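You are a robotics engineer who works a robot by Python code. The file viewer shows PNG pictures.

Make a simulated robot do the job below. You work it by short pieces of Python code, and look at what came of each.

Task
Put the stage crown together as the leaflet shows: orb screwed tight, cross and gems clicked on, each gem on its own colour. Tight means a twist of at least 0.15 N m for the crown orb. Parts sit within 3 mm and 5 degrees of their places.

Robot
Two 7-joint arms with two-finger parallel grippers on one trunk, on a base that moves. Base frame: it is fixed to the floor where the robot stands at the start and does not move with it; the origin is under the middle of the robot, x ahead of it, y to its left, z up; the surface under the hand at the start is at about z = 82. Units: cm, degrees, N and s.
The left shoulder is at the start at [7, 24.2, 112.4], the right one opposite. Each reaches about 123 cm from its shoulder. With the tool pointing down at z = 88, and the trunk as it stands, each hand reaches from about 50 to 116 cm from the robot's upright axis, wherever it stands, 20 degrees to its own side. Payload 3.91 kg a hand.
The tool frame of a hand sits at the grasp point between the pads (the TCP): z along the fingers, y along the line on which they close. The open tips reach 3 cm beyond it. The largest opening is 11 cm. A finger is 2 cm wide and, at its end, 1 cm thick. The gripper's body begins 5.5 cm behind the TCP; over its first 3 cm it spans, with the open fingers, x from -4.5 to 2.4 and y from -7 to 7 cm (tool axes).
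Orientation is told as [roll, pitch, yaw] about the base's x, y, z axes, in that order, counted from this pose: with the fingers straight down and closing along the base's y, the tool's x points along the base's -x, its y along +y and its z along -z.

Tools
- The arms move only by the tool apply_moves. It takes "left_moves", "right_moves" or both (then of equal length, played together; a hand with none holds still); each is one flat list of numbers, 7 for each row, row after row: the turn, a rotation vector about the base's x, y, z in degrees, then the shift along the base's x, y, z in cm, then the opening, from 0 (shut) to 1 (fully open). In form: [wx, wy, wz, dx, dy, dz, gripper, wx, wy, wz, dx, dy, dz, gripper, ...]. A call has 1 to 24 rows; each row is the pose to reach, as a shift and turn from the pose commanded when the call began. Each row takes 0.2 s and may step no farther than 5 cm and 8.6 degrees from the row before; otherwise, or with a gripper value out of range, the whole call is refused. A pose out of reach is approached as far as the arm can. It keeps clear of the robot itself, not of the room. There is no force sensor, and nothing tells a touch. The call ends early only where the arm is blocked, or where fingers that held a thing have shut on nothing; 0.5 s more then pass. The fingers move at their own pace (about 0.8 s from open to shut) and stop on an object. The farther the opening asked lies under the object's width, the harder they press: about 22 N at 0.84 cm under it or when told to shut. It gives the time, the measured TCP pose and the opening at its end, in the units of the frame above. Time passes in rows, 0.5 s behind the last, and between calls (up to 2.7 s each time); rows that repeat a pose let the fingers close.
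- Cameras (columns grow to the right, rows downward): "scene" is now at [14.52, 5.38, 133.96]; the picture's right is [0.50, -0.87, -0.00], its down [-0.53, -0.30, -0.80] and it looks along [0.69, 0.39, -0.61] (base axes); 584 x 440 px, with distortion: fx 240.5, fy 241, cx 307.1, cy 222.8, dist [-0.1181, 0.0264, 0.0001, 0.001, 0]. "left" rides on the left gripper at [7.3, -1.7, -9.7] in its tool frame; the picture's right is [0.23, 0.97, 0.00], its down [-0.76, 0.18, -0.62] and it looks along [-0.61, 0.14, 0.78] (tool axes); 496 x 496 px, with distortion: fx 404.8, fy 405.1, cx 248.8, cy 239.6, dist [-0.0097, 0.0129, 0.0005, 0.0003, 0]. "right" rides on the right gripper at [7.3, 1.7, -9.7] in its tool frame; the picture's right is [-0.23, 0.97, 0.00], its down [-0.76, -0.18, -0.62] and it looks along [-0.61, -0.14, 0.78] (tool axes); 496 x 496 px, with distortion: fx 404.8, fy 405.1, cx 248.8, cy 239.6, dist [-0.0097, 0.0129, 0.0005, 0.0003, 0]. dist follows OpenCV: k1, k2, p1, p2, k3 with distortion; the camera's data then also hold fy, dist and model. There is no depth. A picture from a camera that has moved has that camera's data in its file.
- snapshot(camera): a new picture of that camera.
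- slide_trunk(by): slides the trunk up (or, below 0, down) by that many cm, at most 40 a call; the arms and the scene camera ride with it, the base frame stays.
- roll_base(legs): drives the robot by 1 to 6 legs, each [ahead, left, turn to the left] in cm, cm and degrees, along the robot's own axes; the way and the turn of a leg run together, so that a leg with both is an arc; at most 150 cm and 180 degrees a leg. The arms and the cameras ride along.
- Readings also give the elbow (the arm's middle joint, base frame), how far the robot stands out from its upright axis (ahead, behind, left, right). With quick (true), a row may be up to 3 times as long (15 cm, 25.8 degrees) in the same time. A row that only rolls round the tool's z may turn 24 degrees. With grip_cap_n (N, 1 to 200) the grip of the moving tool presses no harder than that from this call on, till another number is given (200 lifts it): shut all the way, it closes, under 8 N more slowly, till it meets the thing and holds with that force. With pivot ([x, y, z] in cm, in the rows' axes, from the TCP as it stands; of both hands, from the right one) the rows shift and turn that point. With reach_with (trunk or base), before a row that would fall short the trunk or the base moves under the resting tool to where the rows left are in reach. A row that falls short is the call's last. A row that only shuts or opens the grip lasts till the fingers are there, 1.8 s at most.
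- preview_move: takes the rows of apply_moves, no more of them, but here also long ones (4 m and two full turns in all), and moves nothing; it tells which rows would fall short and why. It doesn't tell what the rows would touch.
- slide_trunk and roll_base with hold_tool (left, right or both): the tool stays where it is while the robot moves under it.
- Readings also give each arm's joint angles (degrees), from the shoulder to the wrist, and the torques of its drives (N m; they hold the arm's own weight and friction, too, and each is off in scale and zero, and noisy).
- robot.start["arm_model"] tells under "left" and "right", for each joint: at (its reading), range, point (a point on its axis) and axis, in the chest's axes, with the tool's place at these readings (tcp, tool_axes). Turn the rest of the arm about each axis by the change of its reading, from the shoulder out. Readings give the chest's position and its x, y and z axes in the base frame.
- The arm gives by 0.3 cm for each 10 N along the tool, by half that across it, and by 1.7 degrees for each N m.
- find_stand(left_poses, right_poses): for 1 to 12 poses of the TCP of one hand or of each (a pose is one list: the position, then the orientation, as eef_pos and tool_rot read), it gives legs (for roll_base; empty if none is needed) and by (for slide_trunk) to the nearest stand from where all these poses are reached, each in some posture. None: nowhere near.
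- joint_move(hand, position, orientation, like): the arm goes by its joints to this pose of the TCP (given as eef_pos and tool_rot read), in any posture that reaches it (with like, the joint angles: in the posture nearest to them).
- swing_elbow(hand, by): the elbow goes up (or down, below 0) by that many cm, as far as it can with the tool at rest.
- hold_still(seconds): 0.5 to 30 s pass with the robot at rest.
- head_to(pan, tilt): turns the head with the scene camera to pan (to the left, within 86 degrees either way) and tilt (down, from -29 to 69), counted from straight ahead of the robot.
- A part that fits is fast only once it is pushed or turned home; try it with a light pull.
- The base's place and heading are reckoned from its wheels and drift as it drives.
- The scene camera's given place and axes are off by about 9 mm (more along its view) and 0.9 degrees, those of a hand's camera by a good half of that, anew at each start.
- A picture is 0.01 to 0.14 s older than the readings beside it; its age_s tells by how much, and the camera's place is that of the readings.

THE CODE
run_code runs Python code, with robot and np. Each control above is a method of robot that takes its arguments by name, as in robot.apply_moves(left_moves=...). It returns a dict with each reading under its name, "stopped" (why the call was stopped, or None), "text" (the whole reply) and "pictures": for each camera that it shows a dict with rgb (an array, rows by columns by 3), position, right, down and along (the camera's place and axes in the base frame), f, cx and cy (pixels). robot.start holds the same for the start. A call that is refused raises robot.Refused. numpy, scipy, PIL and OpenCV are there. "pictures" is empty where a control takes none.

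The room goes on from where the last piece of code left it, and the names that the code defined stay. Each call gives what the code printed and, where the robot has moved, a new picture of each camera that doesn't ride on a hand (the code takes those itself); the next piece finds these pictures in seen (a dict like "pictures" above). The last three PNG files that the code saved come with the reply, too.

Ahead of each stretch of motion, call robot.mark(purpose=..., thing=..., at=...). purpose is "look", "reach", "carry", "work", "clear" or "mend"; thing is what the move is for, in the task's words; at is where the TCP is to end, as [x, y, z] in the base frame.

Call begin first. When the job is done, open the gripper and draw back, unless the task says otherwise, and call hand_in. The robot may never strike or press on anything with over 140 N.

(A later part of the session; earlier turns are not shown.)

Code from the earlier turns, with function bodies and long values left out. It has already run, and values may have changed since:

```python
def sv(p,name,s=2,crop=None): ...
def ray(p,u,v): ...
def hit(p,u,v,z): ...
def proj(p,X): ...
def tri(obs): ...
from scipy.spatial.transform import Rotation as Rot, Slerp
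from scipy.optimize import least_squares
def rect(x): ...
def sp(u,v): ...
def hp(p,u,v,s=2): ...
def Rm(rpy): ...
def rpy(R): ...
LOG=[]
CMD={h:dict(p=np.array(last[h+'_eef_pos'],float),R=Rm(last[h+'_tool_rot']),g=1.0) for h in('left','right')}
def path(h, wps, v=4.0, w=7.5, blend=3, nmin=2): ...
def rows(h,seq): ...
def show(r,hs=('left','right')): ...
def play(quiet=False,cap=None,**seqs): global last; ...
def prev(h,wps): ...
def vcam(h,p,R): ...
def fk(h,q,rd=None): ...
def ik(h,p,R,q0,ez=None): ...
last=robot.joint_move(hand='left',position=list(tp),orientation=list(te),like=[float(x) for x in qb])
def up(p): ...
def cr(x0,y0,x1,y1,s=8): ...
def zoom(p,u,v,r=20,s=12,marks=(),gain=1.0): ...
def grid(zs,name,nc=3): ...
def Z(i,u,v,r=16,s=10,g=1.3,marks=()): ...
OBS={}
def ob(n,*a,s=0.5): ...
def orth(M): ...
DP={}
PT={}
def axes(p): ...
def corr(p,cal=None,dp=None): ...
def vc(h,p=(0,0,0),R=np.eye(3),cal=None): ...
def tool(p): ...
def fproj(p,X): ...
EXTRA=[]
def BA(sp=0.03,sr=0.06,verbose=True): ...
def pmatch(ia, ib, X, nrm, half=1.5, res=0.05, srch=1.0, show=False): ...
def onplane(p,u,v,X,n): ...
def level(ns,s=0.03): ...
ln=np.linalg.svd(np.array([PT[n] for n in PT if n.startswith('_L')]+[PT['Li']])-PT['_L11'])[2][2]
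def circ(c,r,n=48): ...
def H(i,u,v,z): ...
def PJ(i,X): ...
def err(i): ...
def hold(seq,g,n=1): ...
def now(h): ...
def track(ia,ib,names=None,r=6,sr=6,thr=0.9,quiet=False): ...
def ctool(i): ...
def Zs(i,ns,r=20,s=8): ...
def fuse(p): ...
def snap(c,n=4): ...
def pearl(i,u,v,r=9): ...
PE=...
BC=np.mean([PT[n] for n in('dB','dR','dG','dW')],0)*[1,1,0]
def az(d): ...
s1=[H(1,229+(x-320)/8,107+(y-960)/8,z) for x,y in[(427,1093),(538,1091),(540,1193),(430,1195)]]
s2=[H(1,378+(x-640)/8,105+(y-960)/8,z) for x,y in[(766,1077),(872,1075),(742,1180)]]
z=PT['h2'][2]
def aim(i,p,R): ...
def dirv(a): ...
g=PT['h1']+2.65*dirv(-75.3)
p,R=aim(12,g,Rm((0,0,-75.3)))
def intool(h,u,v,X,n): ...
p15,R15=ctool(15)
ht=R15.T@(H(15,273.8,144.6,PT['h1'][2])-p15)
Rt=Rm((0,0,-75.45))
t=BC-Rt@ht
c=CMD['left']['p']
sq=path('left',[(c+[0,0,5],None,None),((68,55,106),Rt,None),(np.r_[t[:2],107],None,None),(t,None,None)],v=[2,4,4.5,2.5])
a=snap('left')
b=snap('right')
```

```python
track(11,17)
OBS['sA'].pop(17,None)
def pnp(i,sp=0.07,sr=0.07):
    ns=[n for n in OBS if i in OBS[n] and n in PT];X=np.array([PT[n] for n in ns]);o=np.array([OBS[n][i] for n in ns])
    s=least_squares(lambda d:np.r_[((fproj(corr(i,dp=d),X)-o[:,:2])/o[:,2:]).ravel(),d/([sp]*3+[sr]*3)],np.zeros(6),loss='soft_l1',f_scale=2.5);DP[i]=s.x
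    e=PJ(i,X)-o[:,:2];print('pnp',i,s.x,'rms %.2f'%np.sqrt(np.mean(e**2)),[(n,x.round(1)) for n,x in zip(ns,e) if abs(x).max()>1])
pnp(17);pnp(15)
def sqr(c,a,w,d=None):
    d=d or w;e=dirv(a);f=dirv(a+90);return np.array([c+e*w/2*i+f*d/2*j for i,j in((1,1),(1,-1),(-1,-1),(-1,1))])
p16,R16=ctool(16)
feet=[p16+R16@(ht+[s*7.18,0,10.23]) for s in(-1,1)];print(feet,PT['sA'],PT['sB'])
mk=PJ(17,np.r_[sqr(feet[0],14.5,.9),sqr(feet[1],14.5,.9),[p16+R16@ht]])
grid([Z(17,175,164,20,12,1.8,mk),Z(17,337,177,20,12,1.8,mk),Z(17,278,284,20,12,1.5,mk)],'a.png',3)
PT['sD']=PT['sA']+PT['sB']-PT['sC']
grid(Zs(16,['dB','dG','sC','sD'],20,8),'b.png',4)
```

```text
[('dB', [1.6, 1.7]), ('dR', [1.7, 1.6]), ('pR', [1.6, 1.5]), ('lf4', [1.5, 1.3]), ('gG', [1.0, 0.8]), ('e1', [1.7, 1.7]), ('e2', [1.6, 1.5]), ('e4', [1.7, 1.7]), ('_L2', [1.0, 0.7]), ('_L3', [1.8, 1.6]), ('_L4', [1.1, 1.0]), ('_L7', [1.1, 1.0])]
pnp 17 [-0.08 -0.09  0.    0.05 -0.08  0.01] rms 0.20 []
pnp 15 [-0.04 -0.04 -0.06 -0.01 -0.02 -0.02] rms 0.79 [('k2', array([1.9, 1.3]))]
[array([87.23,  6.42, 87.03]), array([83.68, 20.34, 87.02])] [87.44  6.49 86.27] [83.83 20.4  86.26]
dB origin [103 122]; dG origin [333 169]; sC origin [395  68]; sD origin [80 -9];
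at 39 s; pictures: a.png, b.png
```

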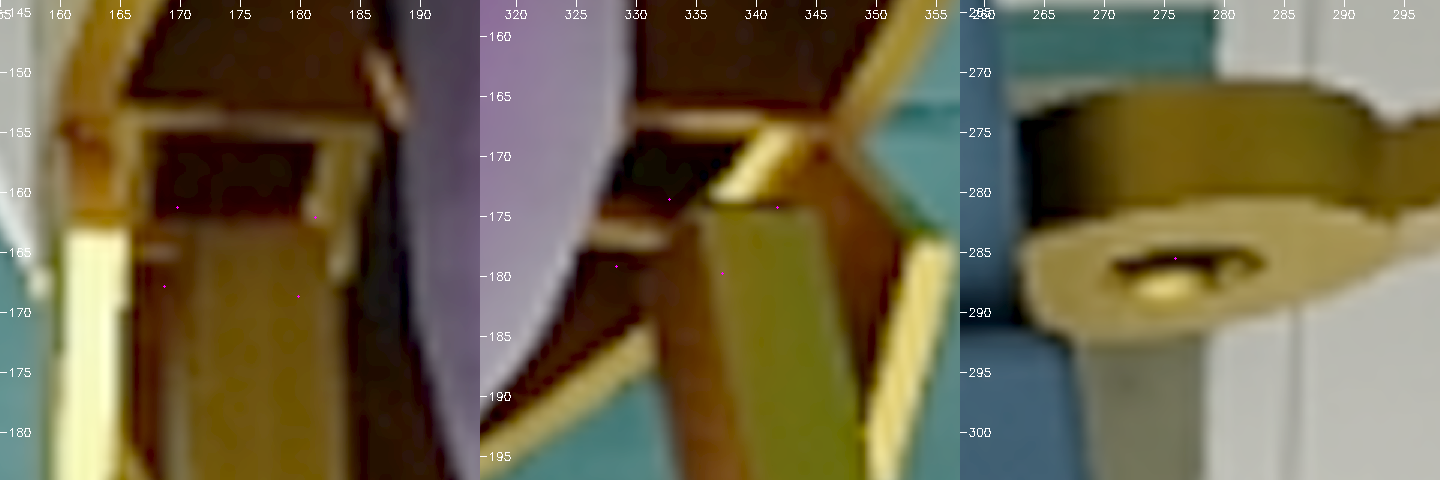

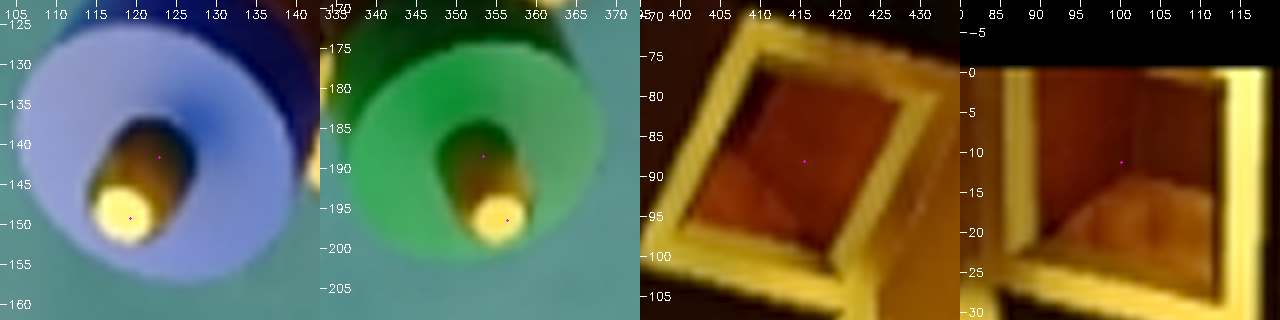

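```python
ob('pB',16,118.4,148.75);ob('pG',16,355.25,196.4);ob('dB',16,122.6,141.8);ob('dG',16,352.4,188.3);ob('sC',16,414.2,88.4);pnp(16)
p16,R16=ctool(16);print(p16,rpy(R16))
E=np.array([dirv(14.52),dirv(104.52),[0,0,1]])
def bf(X): return (np.array(X)-BC)@E.T
print('sockets',bf(PT['sA']),bf(PT['sB']),bf(PT['sC']));print('pred',[bf(p16+R16@(ht+[s*7.18,0,10.23])) for s in(-1,1)],'hub',bf(p16+R16@ht),bf(tri([(corr(16),273.8,144.6),(corr(17),277,286.7)])[0]))
for off in(-.55,-.65,-.75):
    print(off,[bf(onplane(corr(17),u,v,BC+E[0]*off,E[0])) for u,v in[(171.2,162.3),(181.7,162.5),(335,174),(344.5,174.3)]])
for z in(86.26,):
    print([bf(H(17,u,v,z)) for u,v in[(167.7,155),(181.5,156),(165,153),(186.5,154.5),(330,168.3),(339.5,168.3),(329.8,166)]])
    print([bf(H(16,395+(x-640)/8,68+y/8,z)) for x,y in[(762,68),(905,100),(828,258),(680,228),(750,45),(925,88),(838,285),(662,245)]])
    print([bf(H(10,358+(x-320)/5,-14+(y-320)/5,z)) for x,y in[(383,487),(452,603),(580,497),(505,385)]])
print([bf(H(10,358+(x-320)/5,-14+(y-320)/5,z)) for z in(85.2,85,84.8,84.6,84.4) for x,y in[(502,455)]])
```

```text
pnp 16 [ 0.04  0.01 -0.04  0.    0.02 -0.01] rms 0.21 []
[86.18 10.98 98.46] [ -0.14  -0.05 -75.68]
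sockets [-0.   -7.2  86.27] [-0.01  7.17 86.26] [ 8.48 -0.01 86.25]
pred [array([-0.18, -7.18, 87.07]), array([-0.13,  7.18, 87.06])] hub [-0.12  0.01 97.3 ] [-0.14  0.05 97.35]
-0.55 [array([-0.55, -7.54, 87.04]), array([-0.55, -6.71, 86.98]), array([-0.55,  6.96, 87.  ]), array([-0.55,  7.93, 86.95])]
-0.65 [array([-0.65, -7.55, 87.11]), array([-0.65, -6.72, 87.05]), array([-0.65,  6.89, 87.07]), array([-0.65,  7.86, 87.03])]
-0.75 [array([-0.75, -7.56, 87.18]), array([-0.75, -6.74, 87.13]), array([-0.75,  6.83, 87.15]), array([-0.75,  7.79, 87.1 ])]
[array([-0.42, -7.78, 86.26]), array([-0.43, -6.68, 86.26]), array([-0.66, -8.01, 86.26]), array([-0.68, -6.31, 86.26]), array([-0.34,  6.72, 86.26]), array([-0.45,  7.63, 86.26]), array([-0.67,  6.54, 86.26])]
[array([ 7.97,  0.52, 86.26]), array([ 9.02,  0.54, 86.26]), array([ 9.03, -0.57, 86.26]), array([ 7.91, -0.61, 86.26]), array([ 7.82,  0.64, 86.26]), array([ 9.11,  0.64, 86.26]), array([ 9.19, -0.73, 86.26]), array([ 7.84, -0.75, 86.26])]
[array([-0.56,  6.61, 86.26]), array([ 0.55,  6.6 , 86.26]), array([ 0.53,  7.75, 86.26]), array([-0.56,  7.68, 86.26])]
[array([ 0.22,  7.57, 85.2 ]), array([ 0.29,  7.59, 85.  ]), array([ 0.36,  7.62, 84.8 ]), array([ 0.43,  7.65, 84.6 ]), array([ 0.49,  7.67, 84.4 ])]
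at 39 s; pictures: none, as the robot has not moved
```

```python
c=CMD['left']['p']+E[0]*0.09-E[1]*0.07;Rt=Rm((0,0,-75.35))
robot.mark(purpose='carry',thing='short arch',at=list(c-[0,0,2.6]))
play(left=[(c-[0,0,.3],Rt,0),(c-[0,0,.6],Rt,0),(c-[0,0,.9],Rt,0),(c-[0,0,1.2],Rt,0)])
a=snap('left');b=snap('right');i,j=a['id'],b['id']
track(16,i);pnp(i);track(17,j);pnp(j);p,R=ctool(i);print(p,rpy(R),[bf(p+R@(ht+[s*7.18,0,10.23])) for s in(-1,1)])
grid([Z(j,175,164,20,12,1.8),Z(j,337,177,20,12,1.8),Z(i,274,145,48,5,1.2,[(273.8,144.6)])],'a.png',3)
```

```text
4 rows
left t 40.4 pos [86.29, 10.92, 97.32] rot [0.0, 0.2, -75.4] gap 1.35 | cmd [86.41 10.96 97.3 ] [  0.     0.   -75.35] 
   q [90.6, 15.6, -85.8, 93.8, 90.3, -94.2, -13.0] tau [48.48, -0.91, 21.02, -0.37, 0.15, -0.05, -0.32] elbow [58.79, 53.43, 113.3]
pic 19 left
pic 20 right
[('dB', [1.3, 2.1]), ('pB', [1.5, 1.8]), ('dG', [1.0, 0.3]), ('pG', [0.9, 0.2]), ('sC', [-0.3, -0.4])]
pnp 19 [-0.04 -0.03 -0.07  0.01 -0.04  0.14] rms 0.51 [('dB', array([-0.4, -1.1]))]
[('dB', [1.4, 1.6]), ('dR', [1.2, 1.5]), ('pR', [1.4, 1.5]), ('lf4', [1.3, 1.3]), ('gG', [1.0, 1.0]), ('e1', [1.4, 1.7]), ('e2', [1.4, 1.6]), ('e4', [1.4, 1.7]), ('_L2', [1.1, 0.9]), ('_L3', [1.3, 1.1]), ('_L4', [1.1, 1.0]), ('_L7', [1.1, 1.0])]
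pnp 20 [-0.06 -0.08  0.01  0.06 -0.08  0.01] rms 0.26 []
[86.32 10.97 97.3 ] [  0.13   0.17 -75.49] [array([ 0.03, -7.19, 85.89]), array([ 0.04,  7.17, 85.94])]
at 40 s; pictures: scene, a.png
```

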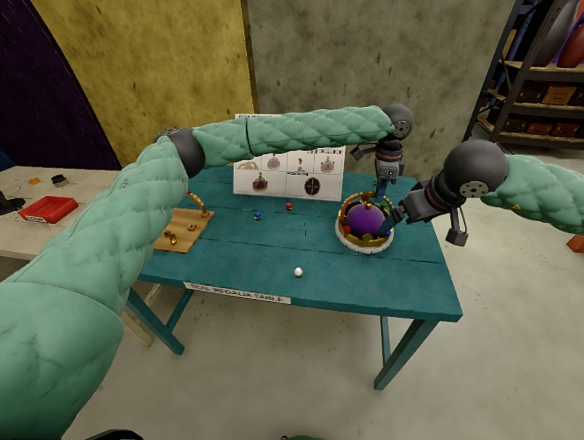

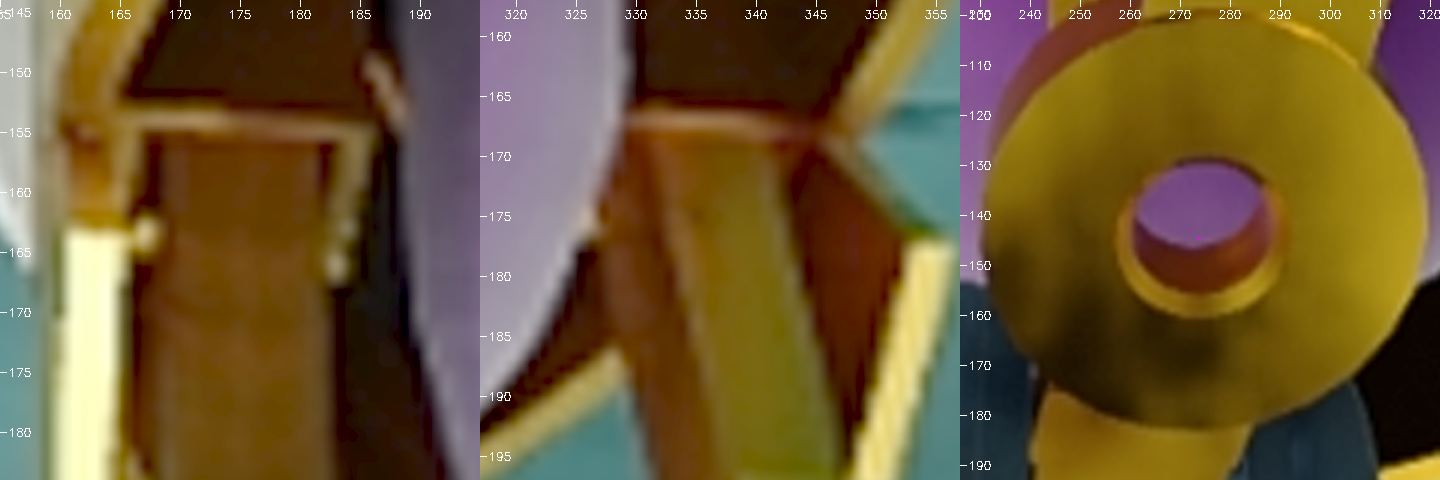

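```python
def step(h,d,n=None,R=None,g=None,**k):
    c=CMD[h];d=np.array(d,float);n=n or max(int(np.ceil(np.linalg.norm(d)/0.4)),1)
    sl=Slerp([0,1],Rot.from_matrix([c['R'],c['R'] if R is None else R]))
    return play(**{h:[(c['p']+d*(i+1)/n,sl((i+1)/n).as_matrix(),c['g'] if g is None else g) for i in range(n)]},**k)
step('left',[0,0,-1.55])
a=snap('left');b=snap('right');i,j=a['id'],b['id']
track(16,i);pnp(i);track(17,j,quiet=True);pnp(j);p,R=ctool(i);print(p,rpy(R),[bf(p+R@(ht+[s*7.18,0,10.23])) for s in(-1,1)])
grid([Z(j,175,164,20,12,1.8),Z(j,337,177,20,12,1.8),Z(i,274,145,48,5,1.2,[(273.8,144.6)])],'a.png',3);sv(b,'r.png')
```

```text
4 rows
left t 41.4 pos [86.32, 10.89, 95.73] rot [-0.1, 0.2, -75.3] gap 1.35 | cmd [86.41 10.96 95.75] [  0.     0.   -75.35] 
   q [89.7, 15.6, -86.2, 93.7, 89.5, -93.6, -12.9] tau [48.34, -0.33, 22.12, -0.07, 0.16, -0.08, -0.52] elbow [58.82, 53.44, 112.61]
pic 21 left
pic 22 right
[('dB', [0.2, 0.5]), ('pB', [0.8, -0.2]), ('dG', [-0.2, 0.2]), ('pG', [-0.5, -0.5])]
pnp 21 [-0.    0.01 -0.06  0.   -0.    0.  ] rms 0.37 []
pnp 22 [-0.06 -0.08  0.01  0.06 -0.08  0.02] rms 0.25 []
[86.41 10.95 95.75] [ -0.1   0.1 -75.3] [array([ 0.08, -7.25, 84.35]), array([ 0.03,  7.11, 84.38])]
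at 41 s; pictures: scene, a.png, r.png
```

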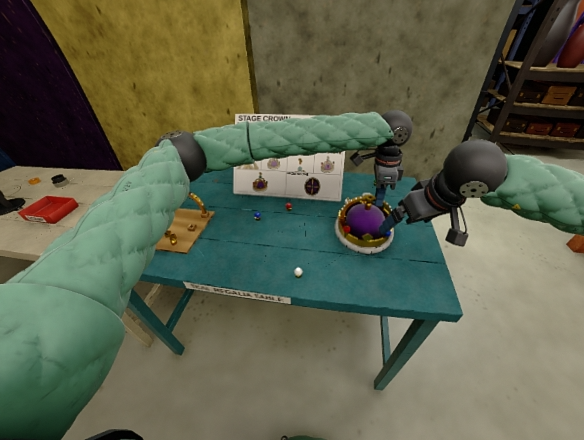

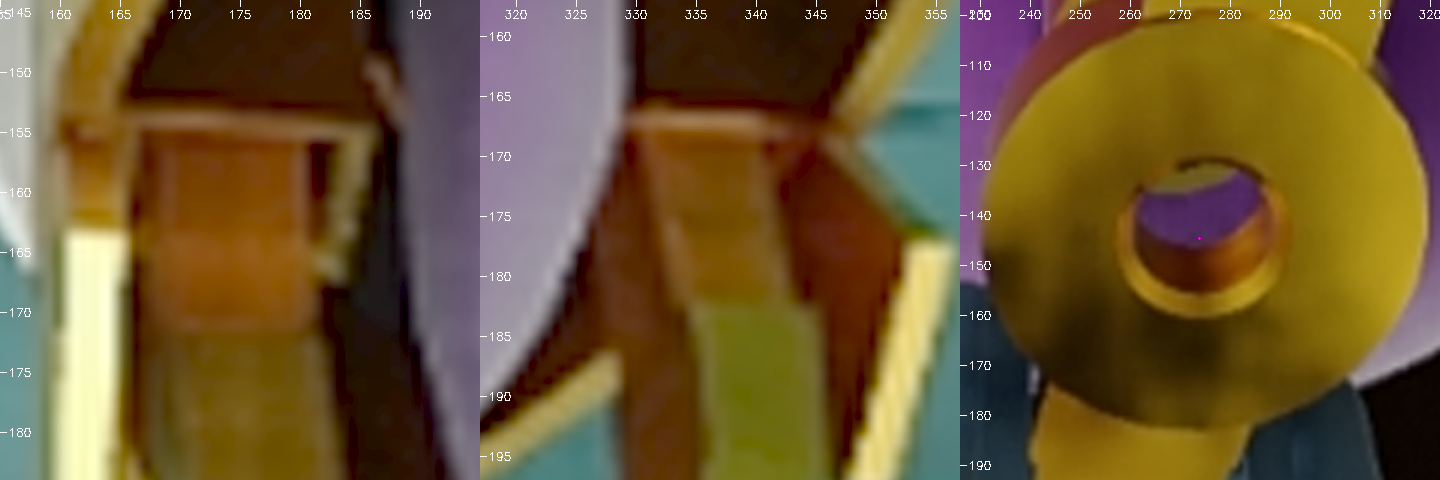

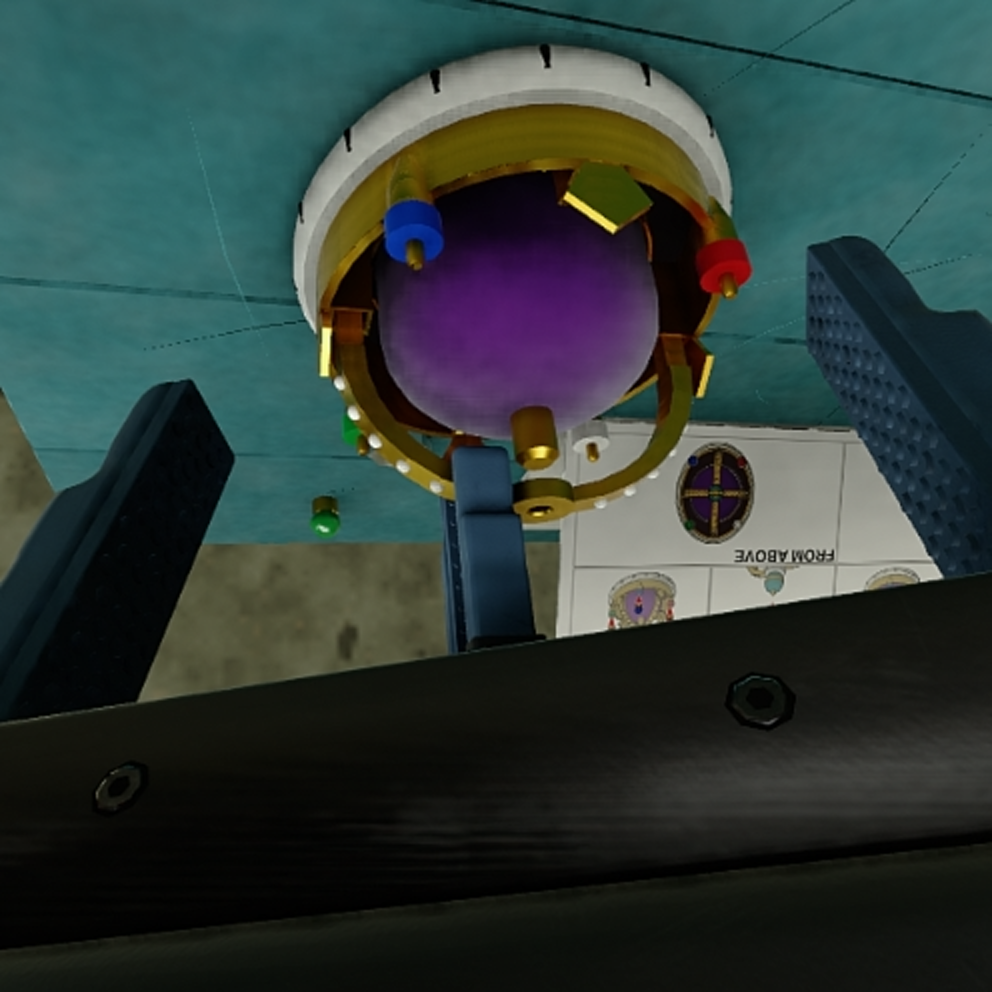

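```python
robot.mark(purpose='work',thing='short arch',at=list(CMD['left']['p']-[0,0,.4]))
step('left',np.array([0,0,-.4])-E[0]*.04+E[1]*.04,2)
a=snap('left');b=snap('right');i,j=a['id'],b['id']
track(21,i);pnp(i);track(17,j,quiet=True);pnp(j);p,R=ctool(i);print(p,rpy(R),bf(p+R@ht))
grid([Z(22,271,252,20,12,1.5),Z(j,271,252,20,12,1.5),Z(i,274,145,48,5,1.2,[(273.8,144.6)])],'a.png',3)
```

```text
2 rows
left t 42.1 pos [86.33, 10.85, 95.72] rot [0.1, 0.0, -75.3] gap 1.35 | cmd [86.36 10.99 95.35] [  0.     0.   -75.35] 
   q [89.5, 15.7, -86.2, 93.8, 89.2, -93.4, -12.9] tau [45.57, 1.69, 17.41, -0.3, -0.26, -0.29, -0.33] elbow [58.96, 53.37, 112.04]
pic 23 left
pic 24 right
[('dB', [-0.2, 3.1]), ('pB', [-0.2, 3.0]), ('dG', [-1.1, 3.1]), ('pG', [-1.3, 2.9])]
pnp 23 [ 0.04 -0.12 -0.08  0.05  0.01 -0.02] rms 0.46 []
pnp 24 [-0.05 -0.08  0.02  0.08 -0.07  0.  ] rms 0.22 []
[86.38 10.95 95.6 ] [  0.06  -0.03 -75.28] [ 0.05 -0.08 94.44]
at 42 s; pictures: scene, a.png
```

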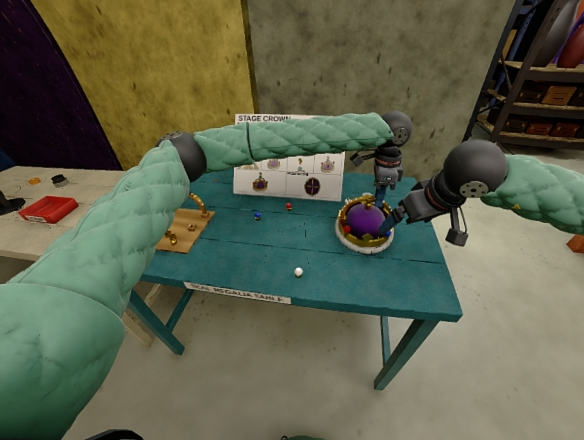

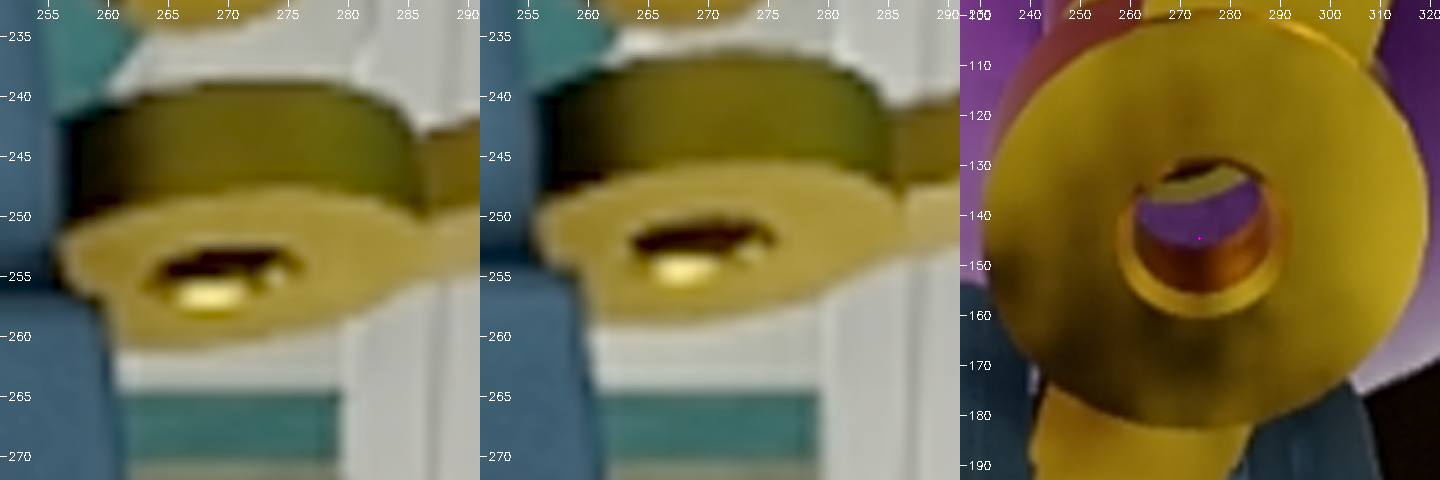

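```python
qr=np.array(last['right_joint angles'])
for azm,rad,z,e in[(-78,16,101,(0,-22,108)),(-85,16,101,(0,-22,100)),(-90,16,101,(0,-22,95)),(-85,16,101,(0,-22,93)),(-80,15,101,(0,-20,96))]:
    p=BC+rad*dirv(azm)+[0,0,z];v=vc('right',p,Rm(e))
    print(p,az(v['position']-BC).round(),fproj(v,np.array([PT['sC'],PT['sD'],BC+[0,0,98],PT['wash']])).round().tolist(),*ik('right',p,Rm(e),qr,112))
for p,e in[((104.35,16.47,85),(0,0,93)),((104.35,16.47,85),(0,0,48)),((85.6,13.5,99),(0,0,37)),((114.9,15.15,85.5),(0,0,40))]:print(p,e,*ik('right',np.array(p),Rm(e),qr,112))
```

```text
[ 88.96  -2.19 101.  ] -79.0 [[155.0, 192.0], [356.0, 158.0], [269.0, 310.0], [35.0, 167.0]] [ 132.43   36.46 -147.    130.32 -100.83   26.21 -172.  ] 14.27539765468822 [ 66.48 -39.08 139.87]
[ 87.03  -2.48 101.  ] -87.0 [[163.0, 199.0], [360.0, 148.0], [273.0, 309.0], [54.0, 185.0]] [ 134.41   39.38 -147.    130.46  -95.2    29.   -172.  ] 11.660550371976953 [ 65.03 -41.82 139.93]
[ 85.64  -2.54 101.  ] -92.0 [[167.0, 203.0], [359.0, 142.0], [273.0, 309.0], [65.0, 194.0]] [ 135.83   41.18 -147.    130.53  -91.64   30.83 -172.  ] 9.96635751936995 [ 64.02 -43.49 139.97]
[ 87.03  -2.48 101.  ] -90.0 [[190.0, 201.0], [384.0, 134.0], [301.0, 305.0], [88.0, 194.0]] [ 107.55   54.44 -105.24  127.97  -90.42   62.85 -172.  ] 12.06642691530555 [ 67.57 -50.49 121.37]
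[ 88.24  -1.31 101.  ] -86.0 [[191.0, 199.0], [394.0, 137.0], [309.0, 307.0], [83.0, 190.0]] [ 134.83   38.45 -147.    128.21  -91.7    30.9  -172.  ] 10.865674881485972 [ 65.   -41.1  140.54]
(104.35, 16.47, 85) (0, 0, 93) [ 109.32   22.77 -130.86   99.69  -90.42   54.27 -172.  ] 14.27465299746035 [ 76.38 -23.53 126.64]
(104.35, 16.47, 85) (0, 0, 48) [  90.7    26.37 -100.62   73.12  -86.7    80.55 -165.72] 0.00020629291464047128 [ 78.14 -25.43 111.99]
(85.6, 13.5, 99) (0, 0, 37) [  89.42   37.05  -83.05  104.41  -89.02   96.84 -133.79] 5.640092437886324e-05 [ 76.05 -35.27 112.  ]
(114.9, 15.15, 85.5) (0, 0, 40) [  88.63   19.68  -97.6    51.75  -86.48   82.95 -172.  ] 0.32534372653589116 [ 78.48 -19.08 110.36]
at 42 s; pictures: none, as the robot has not moved
```

```python
c=CMD['left']['p']
robot.mark(purpose='clear',thing='short arch',at=list(c+[0,0,5]))
play(left=[(c+[0,0,.2],CMD['left']['R'],0.3)],quiet=True)
g=PT['h2']+2.8*dirv(-75.35);g[2]=94.8
robot.mark(purpose='reach',thing='long arch',at=list(g))
sq=path('left',[(c+[0,0,6.5],None,None),(g+[0,0,7],Rm((0,0,-75.35)),None),(g+[0,0,1],None,None),(g,None,None)],v=[3,4.8,2.5,1])
play(left=hold(sq,0))
a=snap('left');b=snap('right');print(ctool(a['id'])[0],rpy(ctool(a['id'])[1]));sv(a,'l.png');sv(b,'r.png')
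```

```text
23 rows
left t 48.5 pos [68.95, 71.03, 94.84] rot [0.0, 0.1, -75.3] gap 1.36 | cmd [69.   70.95 94.8 ] [  0.     0.   -75.35] 
   q [86.5, 68.8, -83.3, 101.9, 89.2, -93.3, -58.1] tau [31.97, 0.15, 21.52, -0.47, 0.52, 0.37, -0.48] elbow [19.75, 81.93, 111.62]
pic 25 left
pic 26 right
[69.06 70.99 94.8 ] [  0.07   0.02 -75.32]
at 49 s; pictures: scene, l.png, r.png
```

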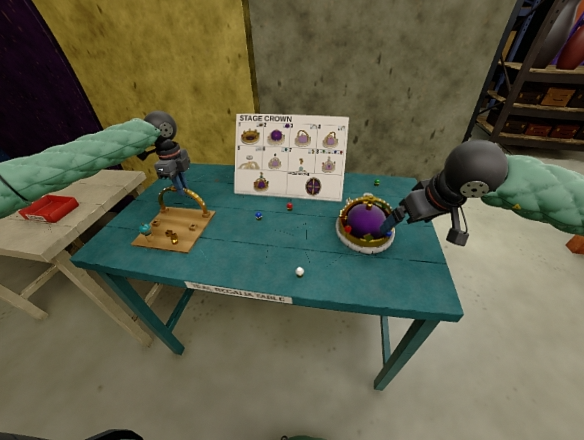

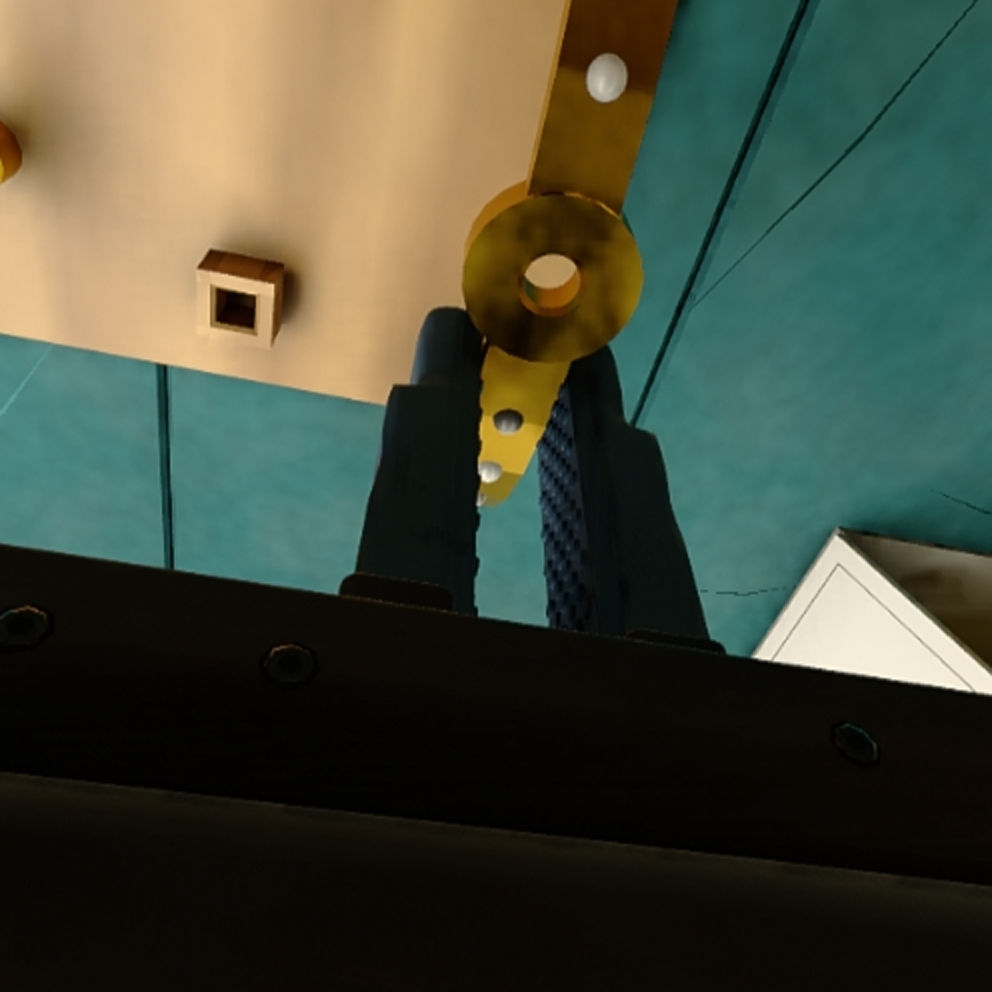

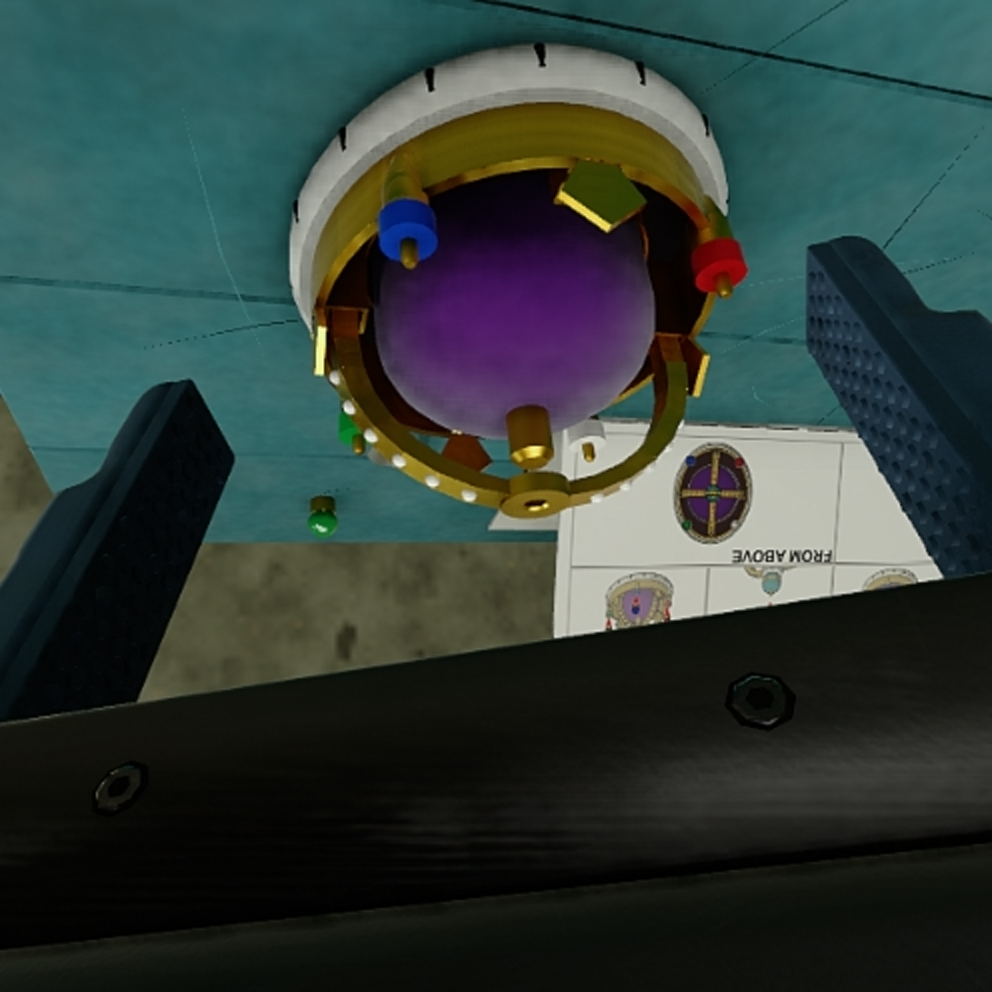

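```python
p25,R25=ctool(25)
ht2=R25.T@(H(25,274.6,142.4,PT['h2'][2])-p25);print('hub in tool',ht2, 'pearl',R25.T@(H(25,*pearl(25,303,39,15),PT['b+1'][2])-p25))
Rt=Rm((0,0,14.52));t=BC-Rt@ht2;t[2]=99.15
c=CMD['left']['p']
robot.mark(purpose='carry',thing='long arch',at=list(t-[0,0,2.7]))
sq=path('left',[(c+[0,0,5],None,None),((74,55,107),Rm((0,0,-50)),None),(np.r_[t[:2],109],Rt,None),(t+[0,0,1],None,None),(t,None,None)],v=[2,4,4.5,2.8,1],w=8)
print(np.array([np.r_[s[0],rpy(s[1])[2]] for s in sq]))
play(left=sq)
a=snap('left');b=snap('right');i,j=a['id'],b['id'];snap('scene');print(ctool(i)[0],rpy(ctool(i)[1]));sv(a,'l.png');sv(b,'r.png')
```

```text
hub in tool [ 2.64 -0.04  1.12] pearl [ 5.53 -0.05  1.46]
[[ 69.    70.95  95.13 -75.35]
 [ 69.    70.95  96.09 -75.35]
 [ 69.04  70.82  97.72 -75.14]
 [ 69.4   69.69  99.59 -73.34]
 [ 70.12  67.38 101.32 -69.68]
 [ 71.15  64.11 102.89 -64.48]
 [ 72.24  60.61 104.47 -58.91]
 [ 73.39  57.   105.87 -53.19]
 [ 74.64  53.23 106.79 -47.21]
 [ 76.04  49.14 107.28 -40.74]
 [ 77.51  44.89 107.49 -34.03]
 [ 78.95  40.73 107.7  -27.46]
 [ 80.43  36.48 107.91 -20.75]
 [ 81.9   32.24 108.11 -14.04]
 [ 83.38  27.99 108.32  -7.33]
 [ 84.82  23.83 108.53  -0.76]
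 [ 86.28  19.62 108.71   5.89]
 [ 87.4   16.39 108.19  10.99]
 [ 88.02  14.61 106.71  13.81]
 [ 88.18  14.15 104.23  14.52]
 [ 88.18  14.15 101.76  14.52]
 [ 88.18  14.15 100.06  14.52]
 [ 88.18  14.15  99.31  14.52]
 [ 88.18  14.15  99.15  14.52]]
24 rows
left t 54.4 pos [88.13, 14.03, 99.24] rot [-0.2, 0.0, 14.6] gap 1.36 | cmd [88.18 14.15 99.15] [ 0.    0.   14.52] 
   q [93.4, 17.4, -87.4, 91.8, 92.9, -93.1, 73.3] tau [49.3, 0.95, 22.52, -1.27, -0.2, 0.14, -0.39] elbow [58.14, 55.03, 115.71]
pic 27 left
pic 28 right
pic 29 scene
[88.15 14.02 99.12] [-0.15 -0.05 14.57]
at 54 s; pictures: scene, l.png, r.png
```

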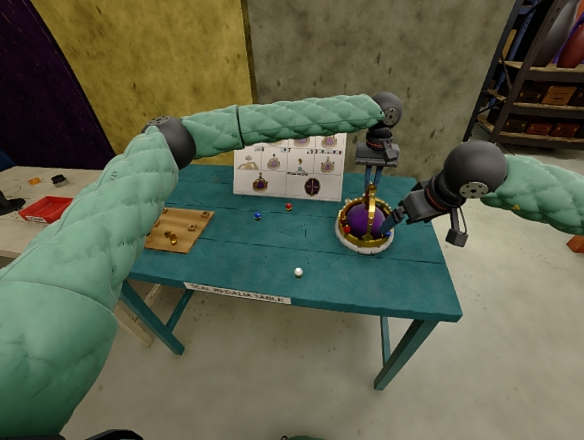

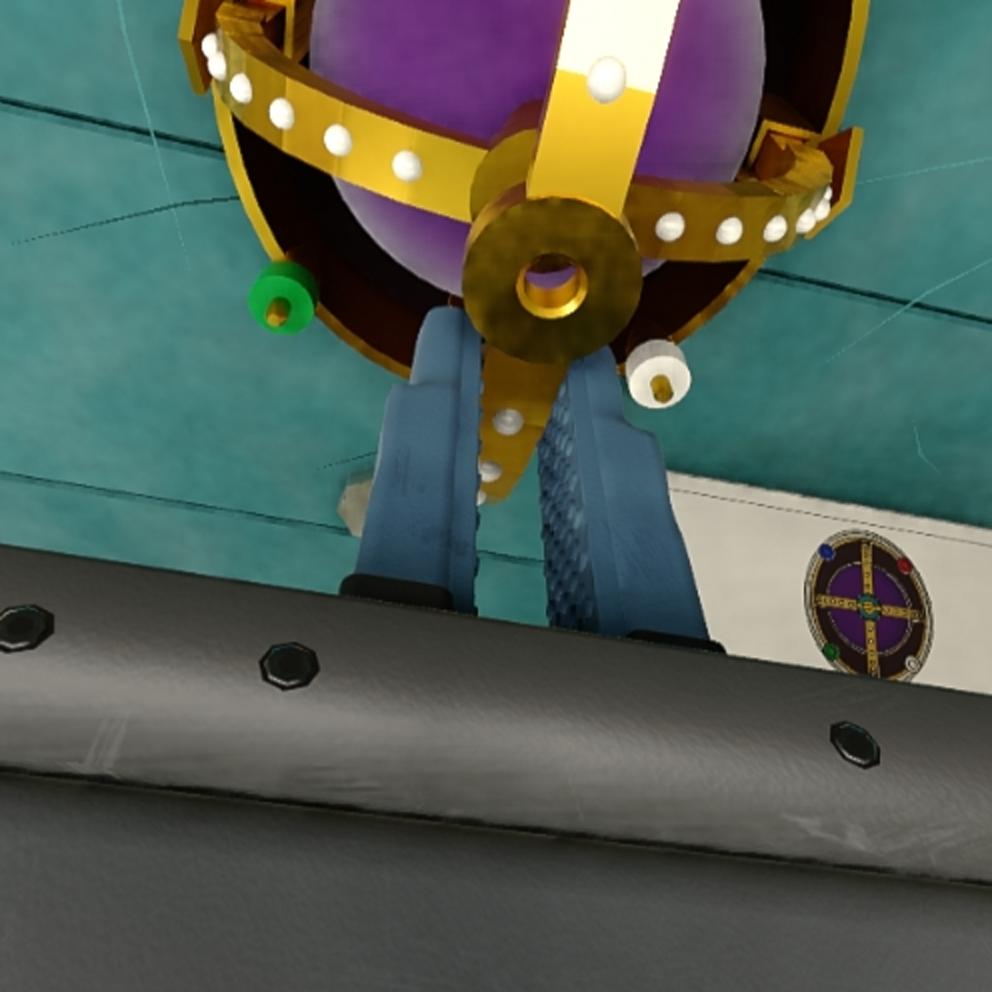

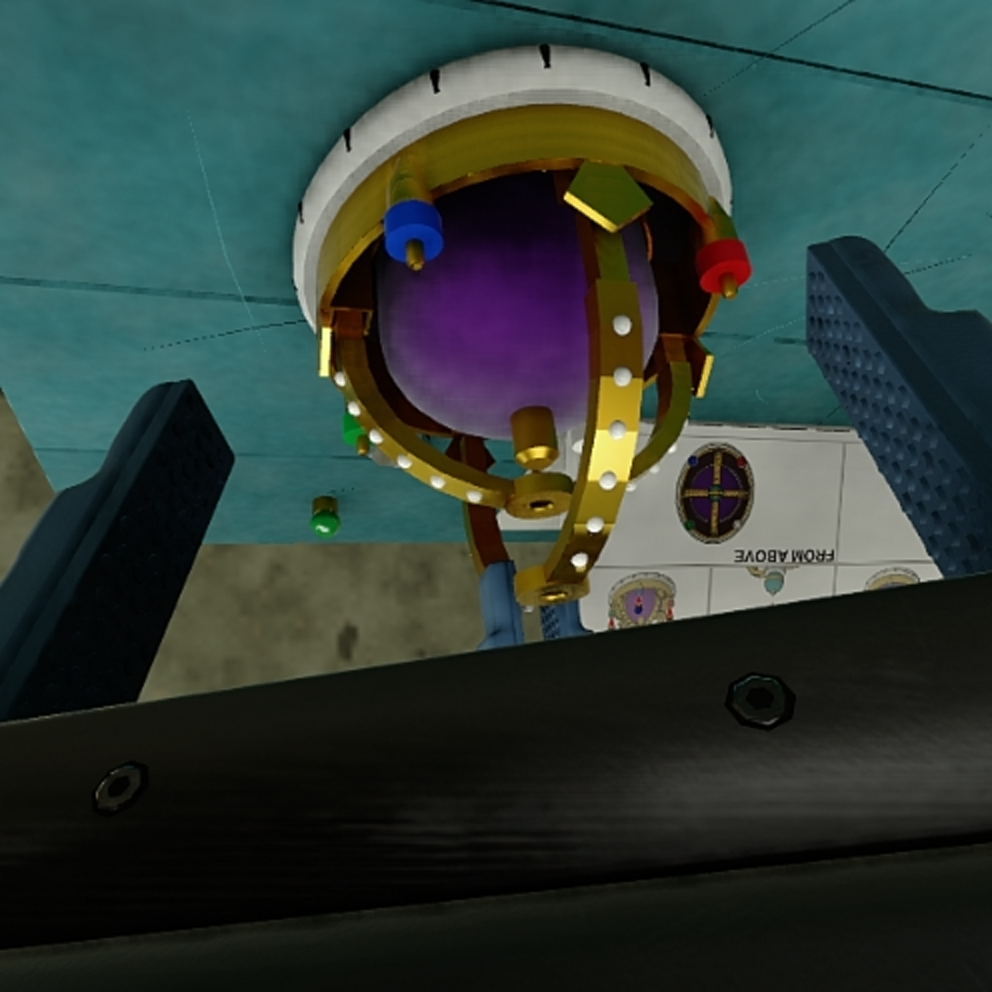

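```python
track(24,28,quiet=True);pnp(28);track(13,26,quiet=True);pnp(26)
for k in(1,2,3,4):
    a,b,sc=pmatch(3,27,PT['_L%d'%k],ln,1.0,0.05,.6)
    if sc>.9:ob('_L%d'%k,27,*(b+np.array(OBS['_L%d'%k][3][:2])-a),s=.4)
    print(sc)
for i in(25,27):print([pearl(i,303,39,15),pearl(i,245,236,8)])
p27,R27=ctool(27)
feet=[p27+R27@(ht2+[s*8.48,0,10.96]) for s in(-1,1)]
mk=PJ(28,np.r_[sqr(feet[0],14.5,.9),sqr(feet[1],14.5,.9),sqr(feet[1]+[0,0,2.5],14.5,.9),sqr(feet[1]+[0,0,3.5],14.5,.9),[p27+R27@ht2]])
grid(Zs(27,['dG','dW'],20,8)+[Z(25,275,143,20,8),Z(27,275,143,20,8),Z(28,302,125,32,5,1.8,mk),Z(28,234,225,20,8,2.2,mk),Z(28,278,295,20,8,1.5,mk),Z(28,270,251,20,8,1.5,PJ(28,[BC+[0,0,94.45]]))],'a.png',4)
for n,(p1,p2) in dict(m1=((407,165),(474,496)),m2=((338,140),(438,482)),m3=((281,114),(403,462)),m4=((241,88),(376,437)),b1=((606,79),(581,560))).items():
    X,e=tri([(corr(27),*pearl(27,p1[0]/2,p1[1]/2,14)),(corr(28),*pearl(28,p2[0]/2,p2[1]/2,6))]);print(n,bf(X),e)
```

```text
pnp 28 [-0.02 -0.02 -0.    0.05 -0.05  0.02] rms 0.22 []
pnp 26 [ 0.02 -0.02  0.04  0.02 -0.04  0.04] rms 0.12 []
0.9983089566230774
0.9976978898048401
0.9072234034538269
0
[array([301.52,  40.09]), array([243.72, 235.94])]
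[array([303.66,  34.91]), array([243.22, 235.87])]
dG origin [120 133]; dW origin [310 172]; m1 [-0.05 -2.7  94.14] [0.0, 0.0]
m2 [-0.02 -4.09 93.53] [0.01, 0.01]
m3 [-0.02 -5.32 92.74] [0.02, 0.02]
m4 [-0.01 -6.35 91.69] [0.0, 0.0]
b1 [-3.1  -0.13 97.82] [0.02, 0.02]
at 54 s; pictures: a.png
```

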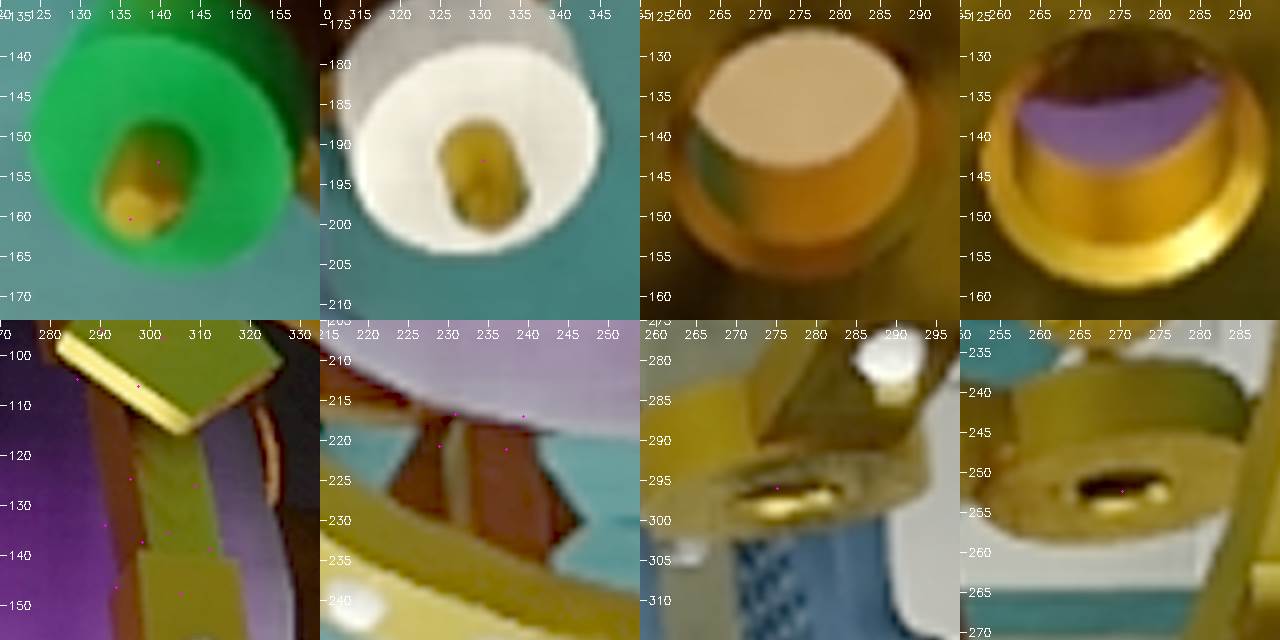

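```python
ob('dG',27,140.2,152.5);ob('pG',27,136.5,159.6);ob('dW',27,329.6,191.0);pnp(27)
p27,R27=ctool(27);print(p27,rpy(R27),'hub',bf(p27+R27@ht2),[bf(p27+R27@(ht2+[s*8.48,0,10.96])) for s in(-1,1)])
print('hub tri',bf(tri([(corr(27),275.3,143.2),(corr(28),276.4,297.2)])[0]),'pearl tri',bf(tri([(corr(27),302.8,39.5),(corr(28),289.3,279.8)])[0]))
e=dirv(104.65);n_=dirv(14.65);model=[]
for u,v in[(599,493),(561,485),(527,473),(500,459),(482,442),(470,424)]:
    X=onplane(corr(1),*pearl(1,u/2,v/2,4),PT['h2'],n_)-PT['h2'];model.append([X@e,0,X[2]])
model=np.array(model);print(model)
o=np.array([pearl(28,u/2,v/2,7) for u,v in[(581,560),(595,524),(608,480),(617,429),(622,377),(622,325)]]);print(o)
hub=p27+R27@ht2
for th in(-1,0,1):
    X=hub+Rot.from_euler('y',th,degrees=True).apply(model)@E;print(th,(o-PJ(28,X)).round(1).tolist())
mk=PJ(28,hub+model@E)
grid([Z(28,*q,10,16,1,mk) for q in mk]+[Z(25,303,39,20,8,1),Z(27,303,39,20,8,.5)],'a.png',4)
```

```text
pnp 27 [ 0.01  0.05 -0.12 -0.05  0.01 -0.01] rms 1.59 [('_L3', array([2.6, 4.8]))]
[88.12 14.03 99.25] [-0.14 -0.1  14.59] hub [-0.09 -0.12 98.13] [array([ 8.41, -0.13, 87.19]), array([-8.55, -0.15, 87.16])]
hub tri [-0.06 -0.06 98.1 ] pearl tri [-3.01 -0.1  97.79]
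[[-2.96  0.   -0.36]
 [-4.6   0.   -0.98]
 [-6.08  0.   -1.86]
 [-7.35  0.   -2.98]
 [-8.25  0.   -4.37]
 [-8.86  0.   -5.86]]
[[289.52 279.8 ]
 [297.04 262.06]
 [303.5  240.5 ]
 [308.23 215.64]
 [310.84 188.33]
 [310.65 162.46]]
-1 [[0.5, 1.1], [0.6, 1.2], [0.7, 1.8], [0.6, 2.3], [1.3, 2.1], [1.5, 2.1]]
0 [[0.4, 0.4], [0.3, 0.2], [0.3, 0.5], [-0.1, 0.9], [0.4, 0.8], [0.4, 1.0]]
1 [[0.2, -0.3], [0.0, -0.9], [-0.2, -0.8], [-0.8, -0.5], [-0.5, -0.6], [-0.7, -0.1]]
at 54 s; pictures: a.png
```

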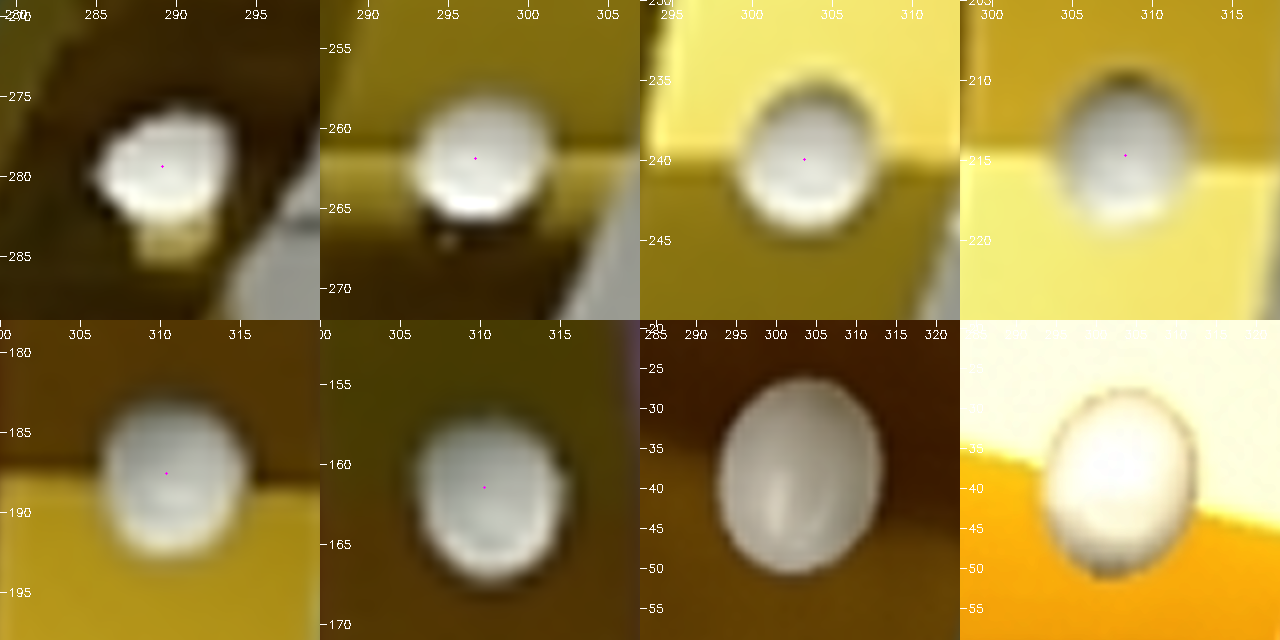

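```python
OBS['_L3'].pop(27);pnp(27)
c=CMD['left']['p']+E[0]*0.08+E[1]*0.07;Rt=CMD['left']['R']
play(left=[(c-[0,0,d],Rt,0) for d in(.3,.6,.9,1.2)])
a=snap('left');b=snap('right');i,j=a['id'],b['id']
track(27,i);pnp(i);track(28,j,quiet=True);pnp(j);p,R=ctool(i);print(p,rpy(R),[bf(p+R@(ht2+[s*8.48,0,10.96])) for s in(-1,1)])
grid([Z(27,275,143,20,8),Z(i,275,143,20,8),Z(27,303,39,20,8,.5),Z(i,303,39,20,8,.5)],'a.png',4);sv(b,'r.png')
```

```text
pnp 27 [ 0.01  0.05 -0.06 -0.01  0.01 -0.01] rms 0.21 []
4 rows
left t 55.5 pos [88.22, 14.19, 98.04] rot [-0.2, -0.2, 14.6] gap 1.36 | cmd [88.24 14.24 97.95] [ 0.    0.   14.52] 
   q [92.7, 17.6, -87.8, 92.1, 92.0, -92.4, 73.3] tau [49.46, 1.07, 22.34, -1.03, 0.26, -0.08, -0.47] elbow [57.93, 54.77, 115.19]
pic 30 left
pic 31 right
[('dG', [-0.2, 0.0]), ('pG', [-0.0, -0.2]), ('dW', [-0.6, 0.2]), ('_L1', [-0.5, -0.0]), ('_L2', [-0.5, -0.1])]
pnp 30 [ 0.02  0.01 -0.05  0.01  0.   -0.02] rms 0.22 []
pnp 31 [-0.02 -0.02 -0.01  0.05 -0.04  0.01] rms 0.24 []
[88.21 14.21 98.07] [-0.18 -0.26 14.55] [array([ 8.58,  0.01, 86.02]), array([-8.38,  0.  , 85.95])]
at 56 s; pictures: scene, a.png, r.png
```

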